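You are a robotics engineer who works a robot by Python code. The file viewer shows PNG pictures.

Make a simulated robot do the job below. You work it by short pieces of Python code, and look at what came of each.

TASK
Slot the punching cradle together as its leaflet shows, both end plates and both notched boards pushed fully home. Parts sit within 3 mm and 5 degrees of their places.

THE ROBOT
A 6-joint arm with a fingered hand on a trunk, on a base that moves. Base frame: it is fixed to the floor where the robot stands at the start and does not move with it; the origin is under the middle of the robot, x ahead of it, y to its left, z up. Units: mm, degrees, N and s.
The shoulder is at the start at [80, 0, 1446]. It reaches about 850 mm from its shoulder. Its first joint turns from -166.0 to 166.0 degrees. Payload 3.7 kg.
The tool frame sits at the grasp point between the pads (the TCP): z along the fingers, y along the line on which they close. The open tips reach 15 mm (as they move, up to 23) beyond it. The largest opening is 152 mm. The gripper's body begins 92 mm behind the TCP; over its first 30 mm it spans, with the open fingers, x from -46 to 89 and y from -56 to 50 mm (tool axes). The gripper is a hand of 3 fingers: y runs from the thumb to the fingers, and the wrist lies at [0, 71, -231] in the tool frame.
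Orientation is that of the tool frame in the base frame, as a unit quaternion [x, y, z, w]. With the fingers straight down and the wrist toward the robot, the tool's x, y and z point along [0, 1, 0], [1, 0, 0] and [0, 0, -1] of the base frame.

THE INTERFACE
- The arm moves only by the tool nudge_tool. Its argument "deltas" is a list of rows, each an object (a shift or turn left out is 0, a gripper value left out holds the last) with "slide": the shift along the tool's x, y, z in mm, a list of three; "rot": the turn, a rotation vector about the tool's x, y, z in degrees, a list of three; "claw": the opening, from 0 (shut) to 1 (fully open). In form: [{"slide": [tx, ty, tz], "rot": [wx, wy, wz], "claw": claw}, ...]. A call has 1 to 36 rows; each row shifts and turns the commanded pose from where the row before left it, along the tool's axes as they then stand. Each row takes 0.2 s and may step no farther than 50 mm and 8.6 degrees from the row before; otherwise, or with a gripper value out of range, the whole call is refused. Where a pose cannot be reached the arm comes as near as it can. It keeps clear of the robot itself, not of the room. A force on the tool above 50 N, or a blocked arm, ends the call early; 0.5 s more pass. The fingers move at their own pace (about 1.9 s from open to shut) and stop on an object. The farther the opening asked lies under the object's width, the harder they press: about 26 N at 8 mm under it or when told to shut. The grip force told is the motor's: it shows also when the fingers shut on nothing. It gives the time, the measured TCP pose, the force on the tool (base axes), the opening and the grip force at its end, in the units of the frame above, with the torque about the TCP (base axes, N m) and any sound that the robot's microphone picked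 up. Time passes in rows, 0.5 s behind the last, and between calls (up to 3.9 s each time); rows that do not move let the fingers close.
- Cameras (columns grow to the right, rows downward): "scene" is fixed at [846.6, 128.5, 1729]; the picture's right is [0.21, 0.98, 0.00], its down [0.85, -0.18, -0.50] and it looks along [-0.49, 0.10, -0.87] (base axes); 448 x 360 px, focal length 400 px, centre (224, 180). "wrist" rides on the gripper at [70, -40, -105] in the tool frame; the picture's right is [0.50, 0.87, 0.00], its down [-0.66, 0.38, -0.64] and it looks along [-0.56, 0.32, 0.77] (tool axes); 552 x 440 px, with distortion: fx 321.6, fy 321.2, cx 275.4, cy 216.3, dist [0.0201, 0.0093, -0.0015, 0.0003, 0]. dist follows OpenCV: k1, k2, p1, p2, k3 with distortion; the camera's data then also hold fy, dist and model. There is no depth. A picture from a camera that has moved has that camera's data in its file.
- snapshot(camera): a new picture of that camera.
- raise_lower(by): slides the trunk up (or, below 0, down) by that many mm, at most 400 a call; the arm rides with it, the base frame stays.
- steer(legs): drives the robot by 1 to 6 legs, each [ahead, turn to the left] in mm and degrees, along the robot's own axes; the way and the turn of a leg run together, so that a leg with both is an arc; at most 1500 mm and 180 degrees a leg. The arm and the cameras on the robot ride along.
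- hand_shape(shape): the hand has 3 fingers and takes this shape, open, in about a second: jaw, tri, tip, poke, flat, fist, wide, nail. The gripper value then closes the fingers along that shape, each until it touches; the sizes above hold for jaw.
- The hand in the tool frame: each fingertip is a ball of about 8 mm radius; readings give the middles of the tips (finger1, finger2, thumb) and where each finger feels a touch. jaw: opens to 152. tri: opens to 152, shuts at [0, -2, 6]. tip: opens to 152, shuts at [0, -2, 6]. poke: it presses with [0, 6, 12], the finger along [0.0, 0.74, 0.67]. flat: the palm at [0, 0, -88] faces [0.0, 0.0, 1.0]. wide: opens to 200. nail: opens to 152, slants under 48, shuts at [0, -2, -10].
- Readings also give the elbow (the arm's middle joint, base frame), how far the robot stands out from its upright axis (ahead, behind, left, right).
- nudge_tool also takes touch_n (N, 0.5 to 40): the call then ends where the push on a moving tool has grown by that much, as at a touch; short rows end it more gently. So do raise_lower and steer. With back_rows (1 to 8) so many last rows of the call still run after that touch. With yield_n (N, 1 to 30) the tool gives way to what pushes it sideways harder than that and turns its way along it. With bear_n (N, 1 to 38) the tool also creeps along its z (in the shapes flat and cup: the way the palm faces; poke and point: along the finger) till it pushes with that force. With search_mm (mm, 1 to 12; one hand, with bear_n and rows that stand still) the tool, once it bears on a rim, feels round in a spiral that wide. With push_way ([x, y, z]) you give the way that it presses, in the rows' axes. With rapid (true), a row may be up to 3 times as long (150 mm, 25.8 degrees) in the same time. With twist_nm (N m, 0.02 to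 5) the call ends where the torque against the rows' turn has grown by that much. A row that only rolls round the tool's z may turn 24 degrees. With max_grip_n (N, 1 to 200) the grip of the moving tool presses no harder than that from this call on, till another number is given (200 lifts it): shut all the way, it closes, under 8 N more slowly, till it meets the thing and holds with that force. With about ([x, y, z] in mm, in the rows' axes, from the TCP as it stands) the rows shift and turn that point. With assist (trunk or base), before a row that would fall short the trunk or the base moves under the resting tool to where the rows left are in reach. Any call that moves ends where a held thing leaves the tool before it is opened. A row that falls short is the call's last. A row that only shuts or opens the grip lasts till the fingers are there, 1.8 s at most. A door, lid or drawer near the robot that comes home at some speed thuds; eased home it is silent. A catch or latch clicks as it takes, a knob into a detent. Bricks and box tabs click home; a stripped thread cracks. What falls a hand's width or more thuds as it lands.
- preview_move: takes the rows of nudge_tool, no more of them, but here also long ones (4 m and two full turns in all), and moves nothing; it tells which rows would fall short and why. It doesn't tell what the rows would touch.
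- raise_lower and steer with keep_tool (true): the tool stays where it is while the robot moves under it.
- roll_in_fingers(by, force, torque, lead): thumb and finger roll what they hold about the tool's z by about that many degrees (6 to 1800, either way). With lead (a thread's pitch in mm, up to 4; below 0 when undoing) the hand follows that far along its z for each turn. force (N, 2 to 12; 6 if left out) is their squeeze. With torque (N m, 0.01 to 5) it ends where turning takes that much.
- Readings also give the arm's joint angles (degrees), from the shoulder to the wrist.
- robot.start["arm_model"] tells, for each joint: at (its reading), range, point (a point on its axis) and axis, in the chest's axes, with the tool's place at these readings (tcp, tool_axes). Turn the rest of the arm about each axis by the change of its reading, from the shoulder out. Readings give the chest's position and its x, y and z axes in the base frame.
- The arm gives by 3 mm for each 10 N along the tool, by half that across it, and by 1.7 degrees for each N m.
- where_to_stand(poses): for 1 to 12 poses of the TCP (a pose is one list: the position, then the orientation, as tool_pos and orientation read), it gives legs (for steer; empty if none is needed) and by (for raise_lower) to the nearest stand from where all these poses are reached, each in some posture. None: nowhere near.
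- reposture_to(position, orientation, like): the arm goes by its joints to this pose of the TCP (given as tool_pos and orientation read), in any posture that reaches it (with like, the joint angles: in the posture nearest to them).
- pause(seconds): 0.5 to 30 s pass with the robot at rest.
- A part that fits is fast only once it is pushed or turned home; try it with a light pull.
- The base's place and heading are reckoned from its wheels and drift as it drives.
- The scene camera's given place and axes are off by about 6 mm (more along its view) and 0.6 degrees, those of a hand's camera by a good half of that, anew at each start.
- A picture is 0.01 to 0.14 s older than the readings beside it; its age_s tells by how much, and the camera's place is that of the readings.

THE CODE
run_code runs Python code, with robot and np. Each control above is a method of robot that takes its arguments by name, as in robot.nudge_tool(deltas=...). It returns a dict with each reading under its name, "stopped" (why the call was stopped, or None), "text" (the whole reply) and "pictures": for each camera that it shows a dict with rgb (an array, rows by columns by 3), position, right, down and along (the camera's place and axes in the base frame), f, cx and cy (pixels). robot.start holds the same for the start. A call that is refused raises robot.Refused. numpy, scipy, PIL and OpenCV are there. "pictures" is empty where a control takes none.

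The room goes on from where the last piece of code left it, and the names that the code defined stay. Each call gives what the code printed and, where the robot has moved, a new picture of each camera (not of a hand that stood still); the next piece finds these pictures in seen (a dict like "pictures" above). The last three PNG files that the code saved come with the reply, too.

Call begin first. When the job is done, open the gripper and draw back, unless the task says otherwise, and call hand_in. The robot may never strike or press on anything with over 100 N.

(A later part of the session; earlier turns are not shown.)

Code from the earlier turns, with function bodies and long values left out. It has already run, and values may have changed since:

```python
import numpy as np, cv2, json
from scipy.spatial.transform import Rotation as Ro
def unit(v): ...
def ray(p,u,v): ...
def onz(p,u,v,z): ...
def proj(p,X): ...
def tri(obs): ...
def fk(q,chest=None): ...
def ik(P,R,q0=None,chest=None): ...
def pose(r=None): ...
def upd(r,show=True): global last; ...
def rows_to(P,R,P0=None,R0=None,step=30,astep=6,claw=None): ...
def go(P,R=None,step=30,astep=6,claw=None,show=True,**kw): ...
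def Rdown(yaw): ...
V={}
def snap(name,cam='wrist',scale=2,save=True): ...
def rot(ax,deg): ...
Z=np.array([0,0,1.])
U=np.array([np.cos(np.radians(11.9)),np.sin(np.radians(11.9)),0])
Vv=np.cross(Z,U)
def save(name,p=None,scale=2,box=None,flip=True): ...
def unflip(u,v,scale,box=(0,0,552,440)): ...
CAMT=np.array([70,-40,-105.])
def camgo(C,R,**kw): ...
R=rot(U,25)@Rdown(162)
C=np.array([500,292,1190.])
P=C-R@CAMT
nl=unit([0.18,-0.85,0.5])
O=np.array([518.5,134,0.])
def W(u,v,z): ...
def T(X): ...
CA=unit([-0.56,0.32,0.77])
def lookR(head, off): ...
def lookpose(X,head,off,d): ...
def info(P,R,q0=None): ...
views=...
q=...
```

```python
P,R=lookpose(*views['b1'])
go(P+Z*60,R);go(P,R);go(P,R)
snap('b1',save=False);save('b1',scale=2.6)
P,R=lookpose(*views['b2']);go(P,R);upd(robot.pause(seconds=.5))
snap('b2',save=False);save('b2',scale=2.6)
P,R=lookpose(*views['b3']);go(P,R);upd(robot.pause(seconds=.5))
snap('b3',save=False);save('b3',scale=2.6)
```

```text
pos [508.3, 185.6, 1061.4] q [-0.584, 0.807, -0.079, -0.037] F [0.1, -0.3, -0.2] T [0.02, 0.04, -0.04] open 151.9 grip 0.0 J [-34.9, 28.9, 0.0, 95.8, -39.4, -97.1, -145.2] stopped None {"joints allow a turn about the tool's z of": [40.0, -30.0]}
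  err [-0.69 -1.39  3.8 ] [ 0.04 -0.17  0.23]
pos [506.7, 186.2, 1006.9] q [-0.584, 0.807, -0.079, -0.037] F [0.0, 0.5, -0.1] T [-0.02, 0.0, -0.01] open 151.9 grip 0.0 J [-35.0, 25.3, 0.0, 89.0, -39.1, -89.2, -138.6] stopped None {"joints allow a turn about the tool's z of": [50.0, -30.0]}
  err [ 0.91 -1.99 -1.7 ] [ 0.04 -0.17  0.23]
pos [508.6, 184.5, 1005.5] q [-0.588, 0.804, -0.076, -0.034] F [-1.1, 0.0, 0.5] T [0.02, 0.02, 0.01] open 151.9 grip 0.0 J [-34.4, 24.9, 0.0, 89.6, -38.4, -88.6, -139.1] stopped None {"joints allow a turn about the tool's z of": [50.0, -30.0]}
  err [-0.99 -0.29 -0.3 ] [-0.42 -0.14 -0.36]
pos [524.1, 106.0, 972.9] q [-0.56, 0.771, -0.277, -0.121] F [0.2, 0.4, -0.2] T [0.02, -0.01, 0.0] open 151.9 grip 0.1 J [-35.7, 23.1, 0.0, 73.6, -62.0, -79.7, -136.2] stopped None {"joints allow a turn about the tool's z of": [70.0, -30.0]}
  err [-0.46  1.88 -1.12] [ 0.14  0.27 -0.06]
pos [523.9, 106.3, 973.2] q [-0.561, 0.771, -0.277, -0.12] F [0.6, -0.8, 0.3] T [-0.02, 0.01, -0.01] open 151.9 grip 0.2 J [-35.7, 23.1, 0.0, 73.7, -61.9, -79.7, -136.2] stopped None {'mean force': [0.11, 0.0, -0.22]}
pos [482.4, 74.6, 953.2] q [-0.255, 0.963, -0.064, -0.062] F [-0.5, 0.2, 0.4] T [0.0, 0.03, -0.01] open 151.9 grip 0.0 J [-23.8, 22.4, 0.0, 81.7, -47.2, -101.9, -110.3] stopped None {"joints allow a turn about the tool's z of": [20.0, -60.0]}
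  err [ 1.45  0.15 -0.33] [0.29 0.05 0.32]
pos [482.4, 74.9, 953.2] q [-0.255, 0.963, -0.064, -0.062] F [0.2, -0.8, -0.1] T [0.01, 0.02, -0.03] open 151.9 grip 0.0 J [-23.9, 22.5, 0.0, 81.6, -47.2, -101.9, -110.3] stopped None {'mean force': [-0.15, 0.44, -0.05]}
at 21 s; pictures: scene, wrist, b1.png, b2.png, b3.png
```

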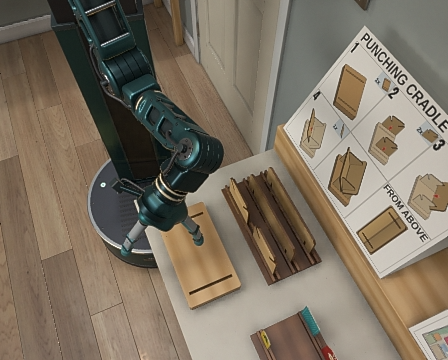

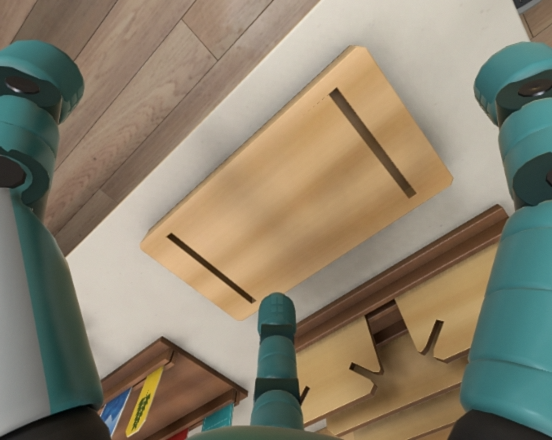

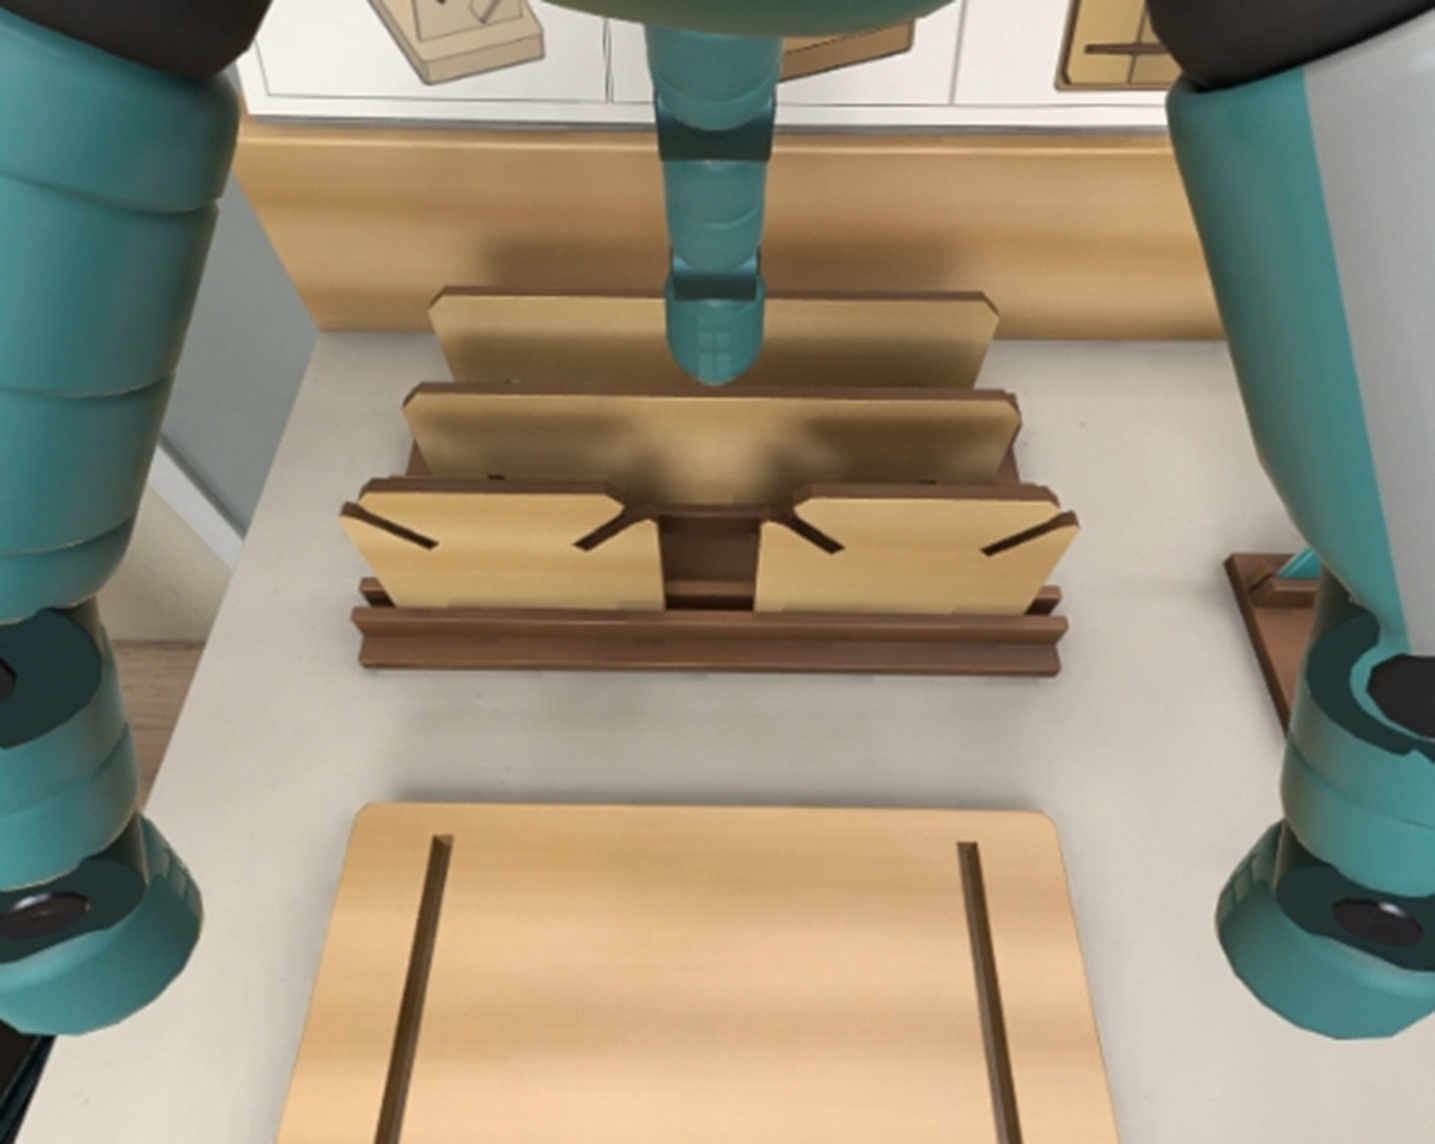

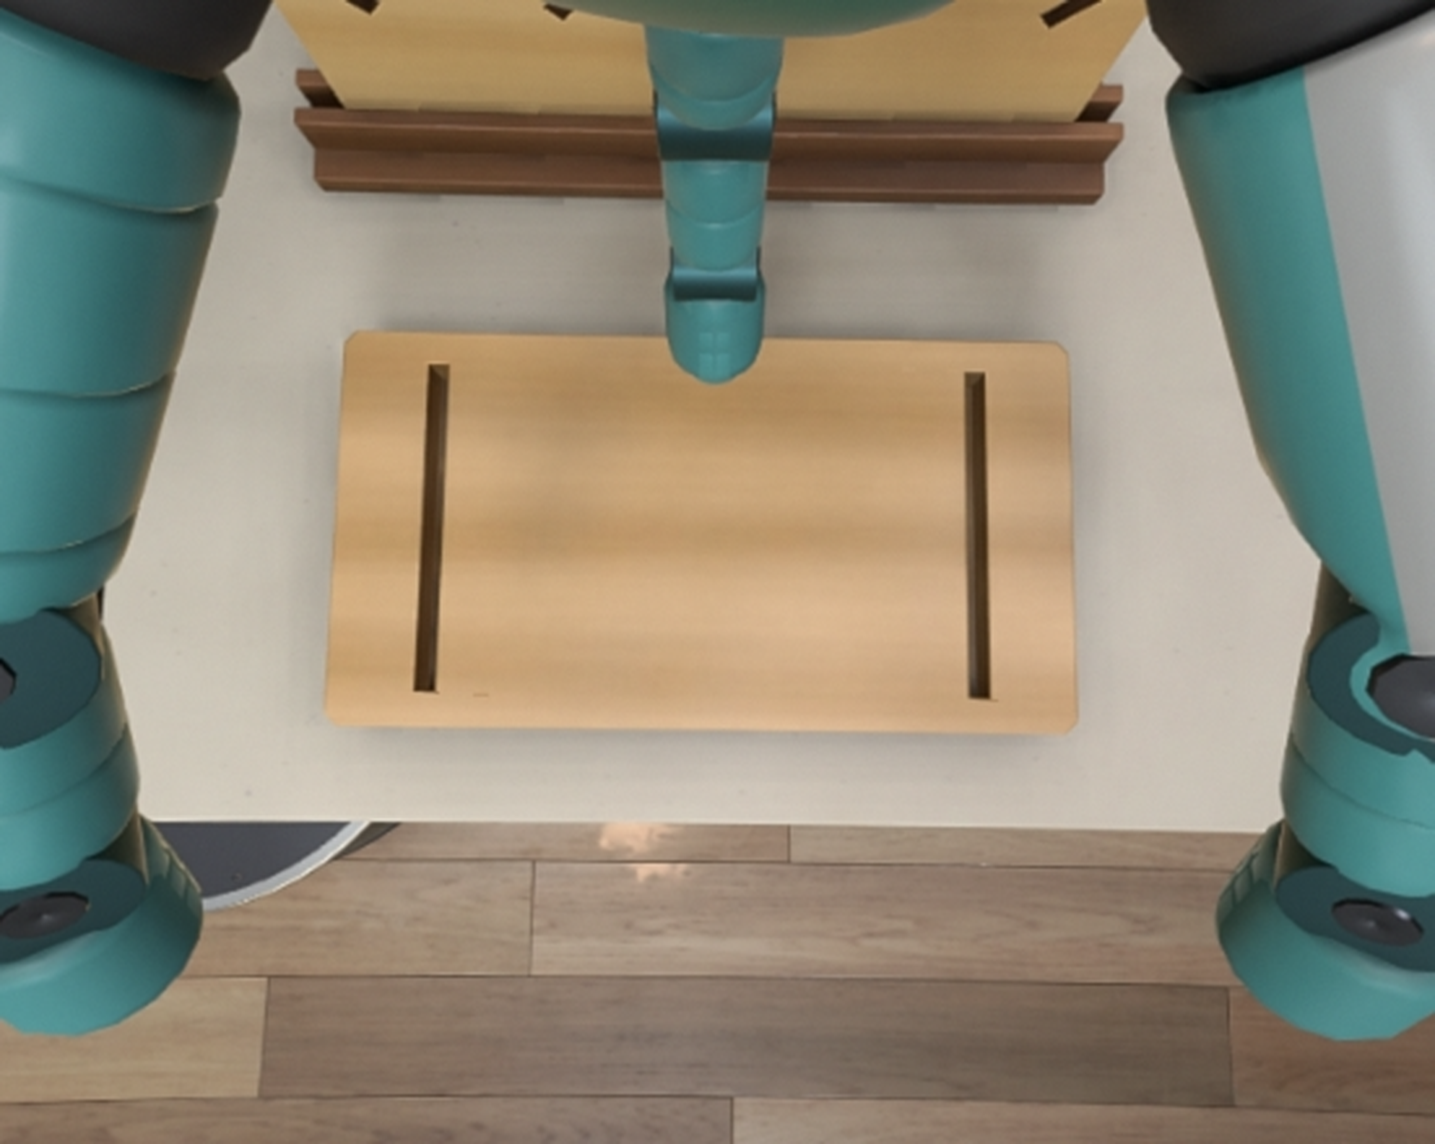

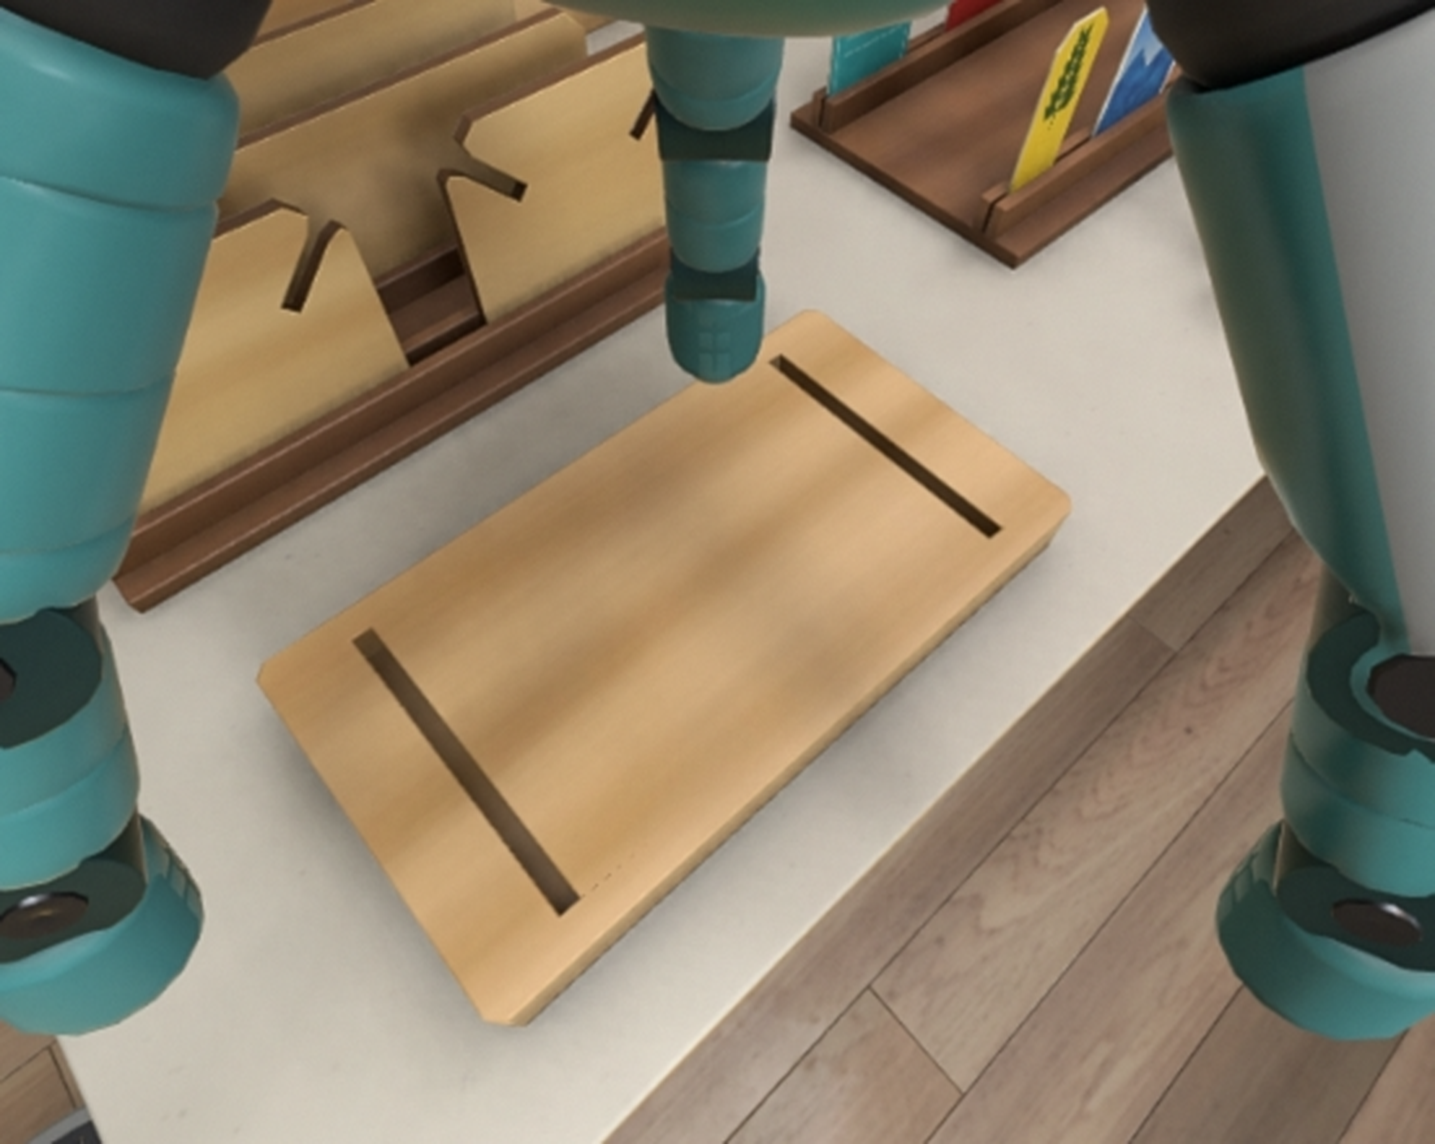

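```python
cmd=pose()
def sync():
    global cmd; cmd=pose()
def go(P,R=None,step=30,astep=6,claw=None,show=True,tail=2,**kw):
    global cmd
    P=np.array(P,float)
    if R is None: R=cmd[1]
    rows=rows_to(P,R,cmd[0],cmd[1],step=step,astep=astep,claw=claw)+[{} if claw is None else {'claw':claw}]*tail
    cmd=(P,R)
    for i in range(0,len(rows),36):
        r=upd(robot.nudge_tool(deltas=rows[i:i+36],**kw),False)
        if r['stopped']: sync();break
    p,rr=pose()
    if show: rep(r,'err',T(P)-T(p),np.degrees(Ro.from_matrix(R@rr.T).as_rotvec())@np.stack([U,Vv,Z],1))
    return r
def FT(f): f=np.array(f);return np.array([f@U,f@Vv,f[2]])
def rep(r,*a):
    ex={k:r[k] for k in r if k not in robot.start and not k.startswith('joints allow') and k!='mean force'}
    print('uvz',T(r['tool_pos']),'F',FT(r.get('mean force',r['wrist_force'])),'T',FT(r['ft_torque']),'op',r['opening'],'g',r['grip_force'],*a,('STOP '+str(r['stopped'])) if r['stopped'] else '',ex or '')
views={'c1':(W(-10,60,850),130,35,260),'c2':(W(0,130,870),102,55,230),'c3':(W(-40,70,850),80,20,270),'c4':(W(40,60,850),115,15,270),'c5':(W(0,170,870),102,12,260)}
q=None
for k,v in views.items(): print(k,end=' ');q=info(*lookpose(*v),q)
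```

```text
c1 q [ -19.2    19.26    0.     87.67  -10.39  -65.48 -171.66] e 0.0 tips [array([-18., -81., 949.]), array([-13.,  65., 938.]), array([110., -12., 949.])] wrist [ -54.   11. 1178.] cam [  59.  -72. 1063.]
c2 q [ -20.75   17.67    0.     84.71  -12.03  -69.89 -135.76] e 0.0 tips [array([-73.,   7., 905.]), array([ -0., 130., 938.]), array([ 73.,   8., 905.])] wrist [ -61.   21. 1153.] cam [  -0.  -58. 1002.]
c3 q [ -38.22   22.8     0.     82.89  -54.05 -102.3  -122.43] e 0.0 tips [array([-143.,   10.,  986.]), array([-31.,  93., 943.]), array([ -8., -44., 986.])] wrist [ -75.  148. 1182.] cam [ -75.  -15. 1104.]
c4 q [ -34.41   27.26    0.     74.04  -47.68  -70.71 -145.26] e 0.0 tips [array([-13., -36., 994.]), array([ 32.,  92., 941.]), array([129.,  -3., 994.])] wrist [ -40.  132. 1176.] cam [  55.   -8. 1111.]
c5 q [ -50.73   39.45    0.     52.94  -58.24  -89.45 -121.71] e 0.0 tips [array([ -73.,   98., 1008.]), array([ -0., 210., 949.]), array([  72.,   98., 1008.])] wrist [ -62.  277. 1181.] cam [  -1.  116. 1124.]
at 21 s; pictures: none, as the robot has not moved
```

```python
def f26(u,v): return unflip(u,v,2.6)
def a2x(u,v): return (u/2-.5,v/2-.5)
def tr(*obs):
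    X,e=tri([(V[n],*uv) for n,uv in obs]);return T(X),np.array(e)
print('plate1 top right',tr(('b1',f26(607,497)),('b3',f26(276,209))))
print('plate2 top left',tr(('b1',f26(808,500)),('b3',f26(472,122)),('a1',a2x(478,670))))
print('plate2 top right',tr(('b1',f26(1048,503)),('a1',a2x(347,671))))
print('board1 top right',tr(('b1',f26(1004,402)),('a1',a2x(376,700))))
print('board2 top right',tr(('b1',f26(981,301)),('a1',a2x(390,738))))
print('board2 top left',tr(('b1',f26(445,294)),('a1',a2x(697,735))))
print('slot',tr(('b1',f26(433,835)),('b2',f26(429,364)),('b3',f26(352,639)),('a1',a2x(690,467))))
print('slot',tr(('b1',f26(977,842)),('b2',f26(985,373)),('b3',f26(781,355)),('a1',a2x(371,473))))
```

```text
plate1 top right (array([-36.78, 143.81, 912.35]), array([1.93, 2.39]))
plate2 top left (array([ 26.68, 141.05, 913.76]), array([0.63, 0.73, 0.74]))
plate2 top right (array([100.33, 140.7 , 912.78]), array([1.03, 0.7 ]))
board1 top right (array([ 96.84, 189.49, 904.33]), array([0.04, 0.03]))
board2 top right (array([ 97.45, 240.2 , 903.99]), array([0.74, 0.51]))
board2 top left (array([-106.3 ,  245.57,  902.08]), array([0.69, 0.51]))
slot (array([-93.41,  58.08, 841.41]), array([1.53, 1.8 , 1.17, 0.24]))
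slot (array([ 85.58,  56.98, 840.18]), array([1.81, 2.96, 1.22, 0.38]))
at 21 s; pictures: none, as the robot has not moved
```

```python
views['c2']=(W(0,125,880),102,55,240)
def visit(k,v,scale=2.6):
    P,R=lookpose(*v)
    p0=cmd[0]
    go(P,R,tail=4);snap(k,save=False);save(k,scale=scale)
for k in ['c3','c5','c4']:
    if k=='c5': go(cmd[0]+Z*10,show=False)
    visit(k,views[k])
```

```text
uvz [-59.24  21.48 977.9 ] F [ 0.11  0.21 -0.56] T [-0.   -0.02  0.  ] op 151.9 g 0.1 err [-0.64  0.17 -0.35] [-0.09  0.14 -0.23]  
uvz [  0.29 137.19 993.7 ] F [ 0.11  0.23 -0.29] T [-0.01  0.   -0.01] op 151.9 g 0.0 err [-0.62  0.87  0.1 ] [-0.45 -0.18 -0.11]  
uvz [ 52.01  18.37 980.9 ] F [ 0.11 -0.16  0.01] T [ 0.03 -0.01  0.02] op 151.9 g 0.1 err [-3.12  1.64  0.72] [-0.05 -0.02 -0.02]
at 27 s; pictures: scene, wrist, c3.png, c5.png, c4.png
```

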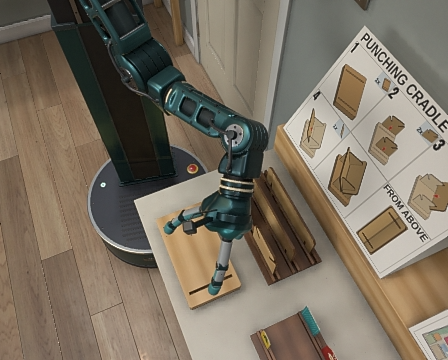

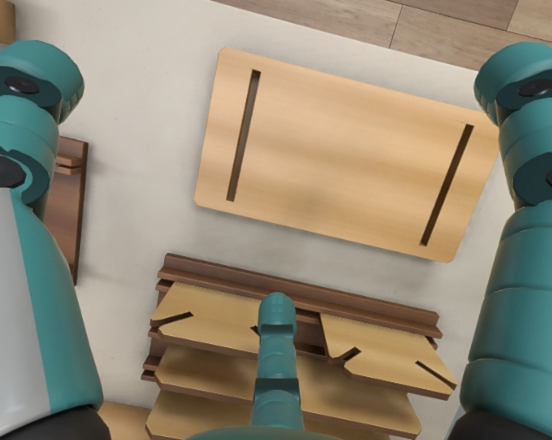

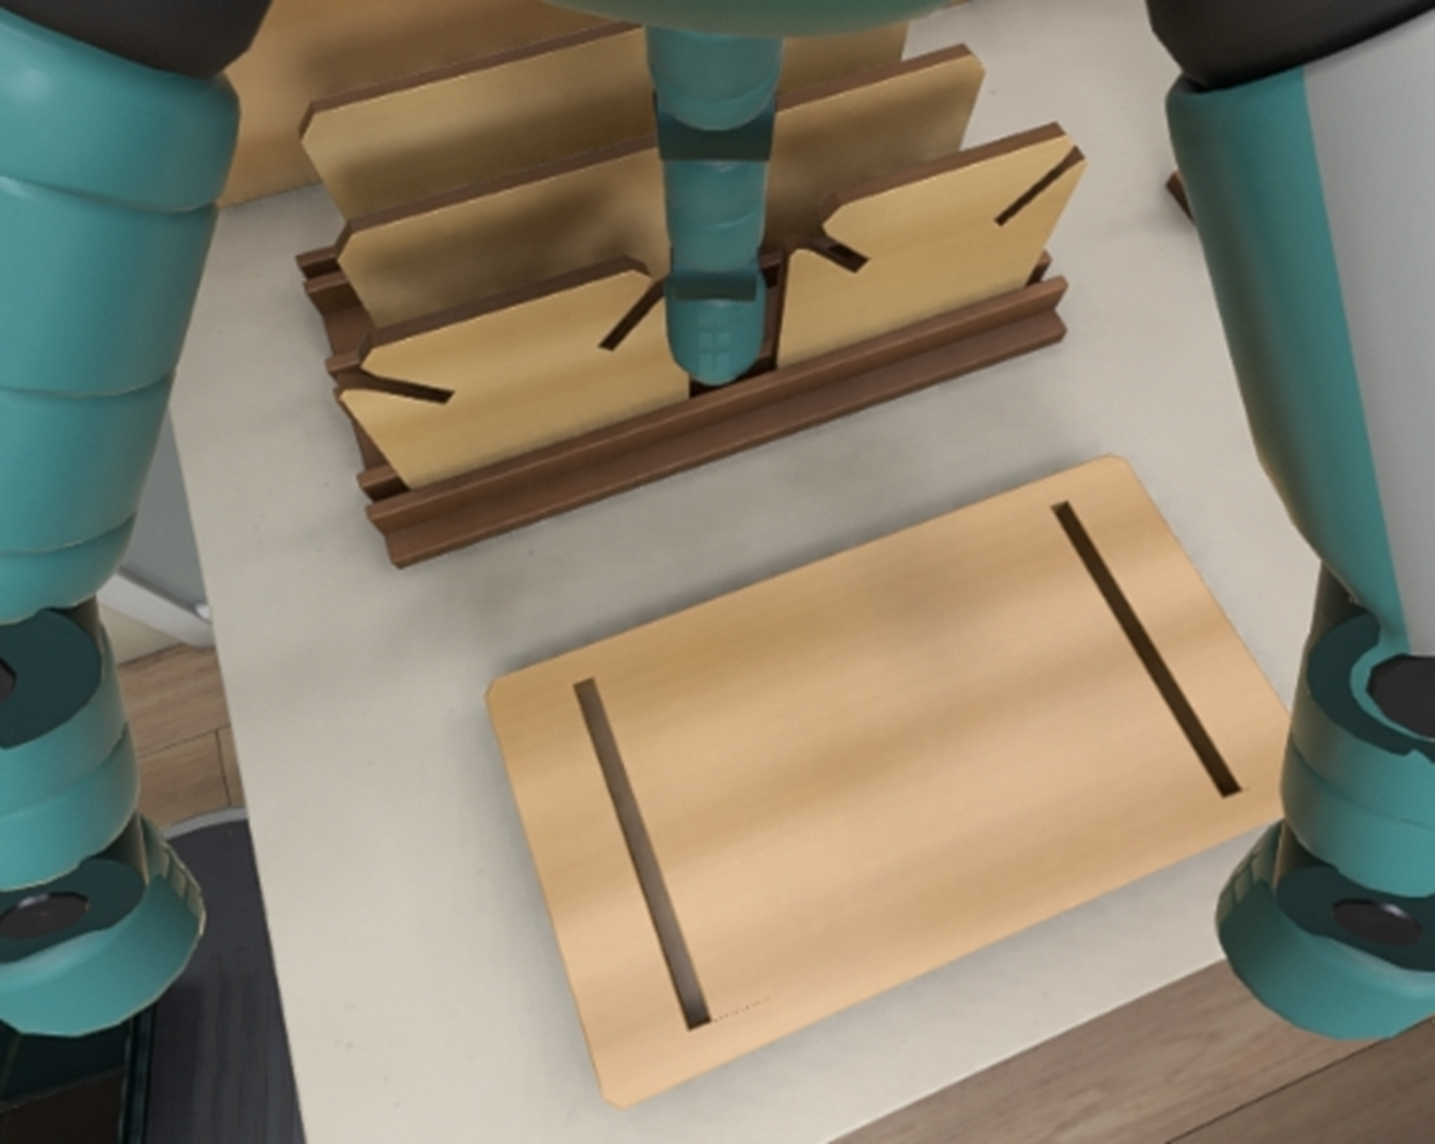

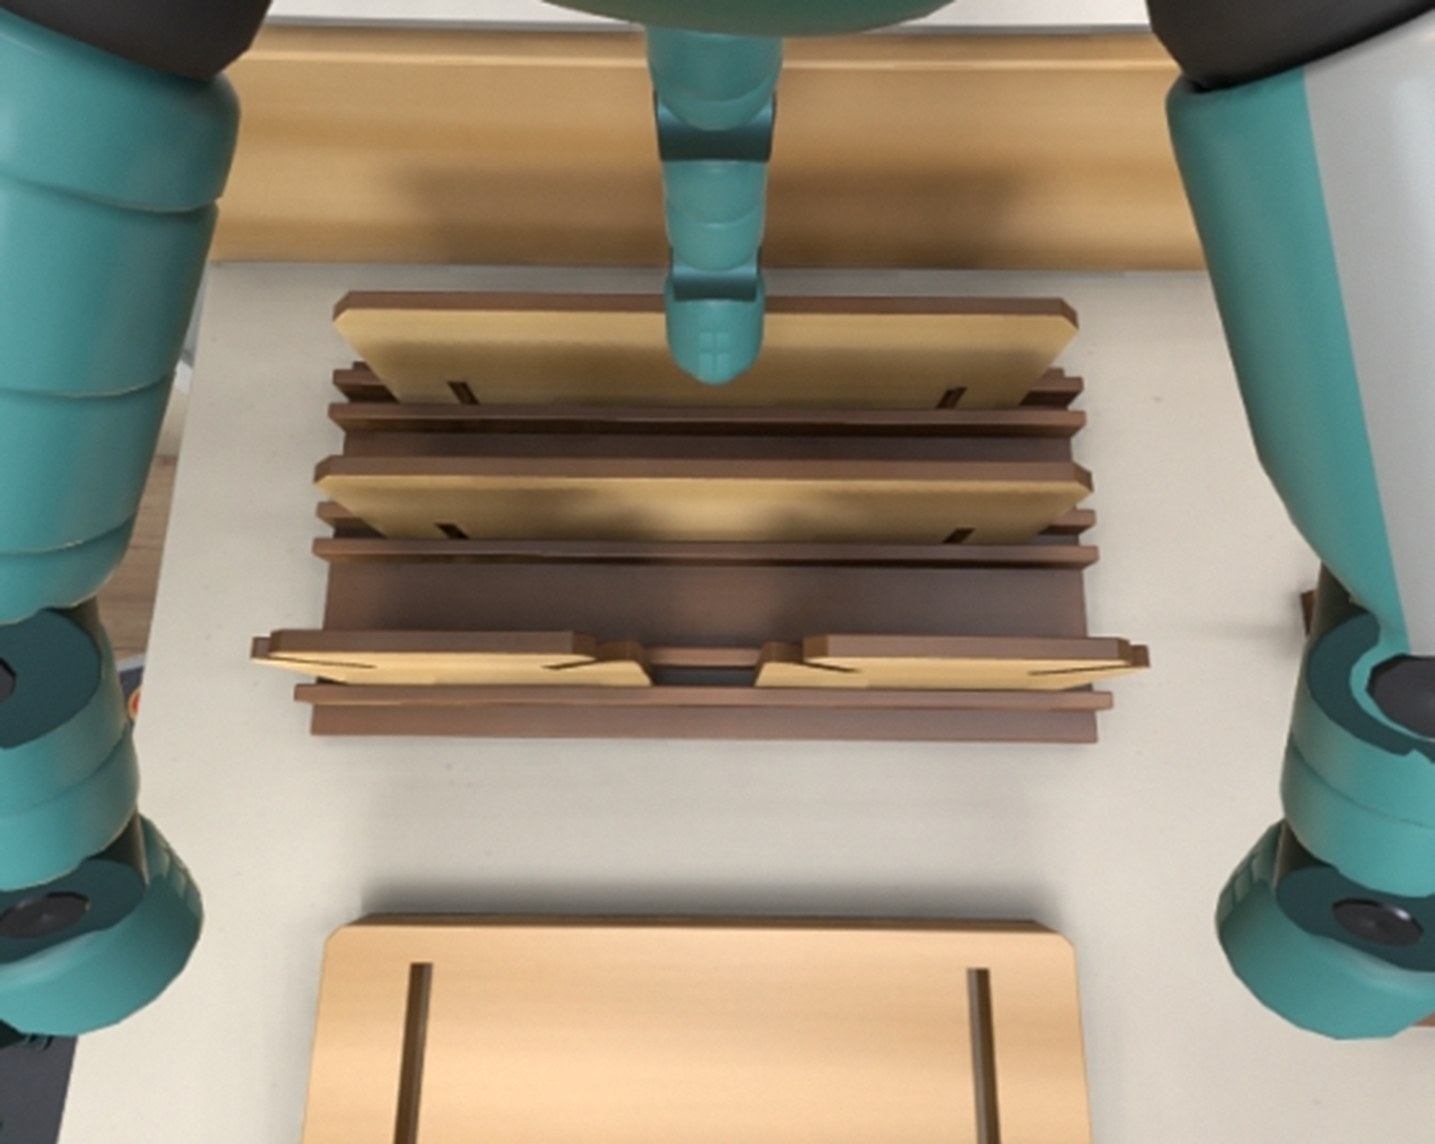

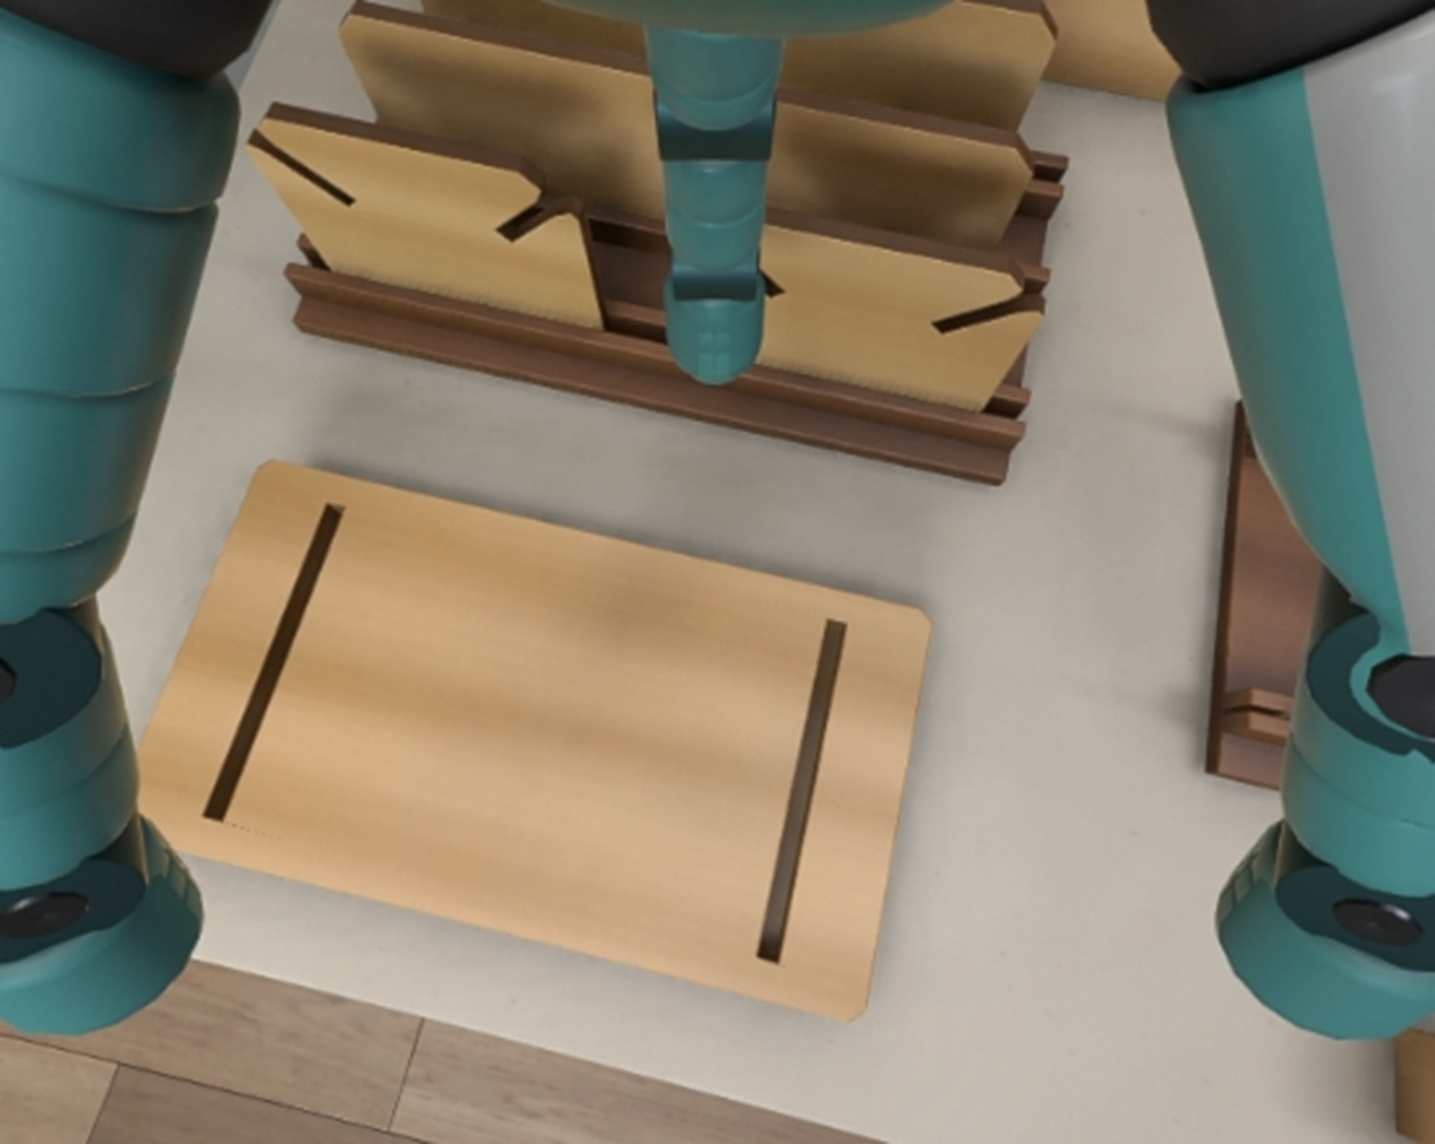

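```python
visit('c1',(W(-10,60,855),126,35,260))
visit('c2',views['c2'])
```

```text
uvz [ 23.45 -10.46 955.6 ] F [-0.02  0.06 -0.19] T [ 0.02 -0.    0.  ] op 151.9 g 0.0 err [-2.04 -0.7   0.88] [-0.2   0.15  0.07]  
uvz [  1.47  34.13 937.3 ] F [-0.25 -0.08 -0.09] T [ 0.02 -0.01  0.  ] op 151.9 g 0.1 err [-1.64 -0.56 -0.03] [-0.28  0.11  0.08]
at 31 s; pictures: scene, wrist, c1.png, c2.png
```

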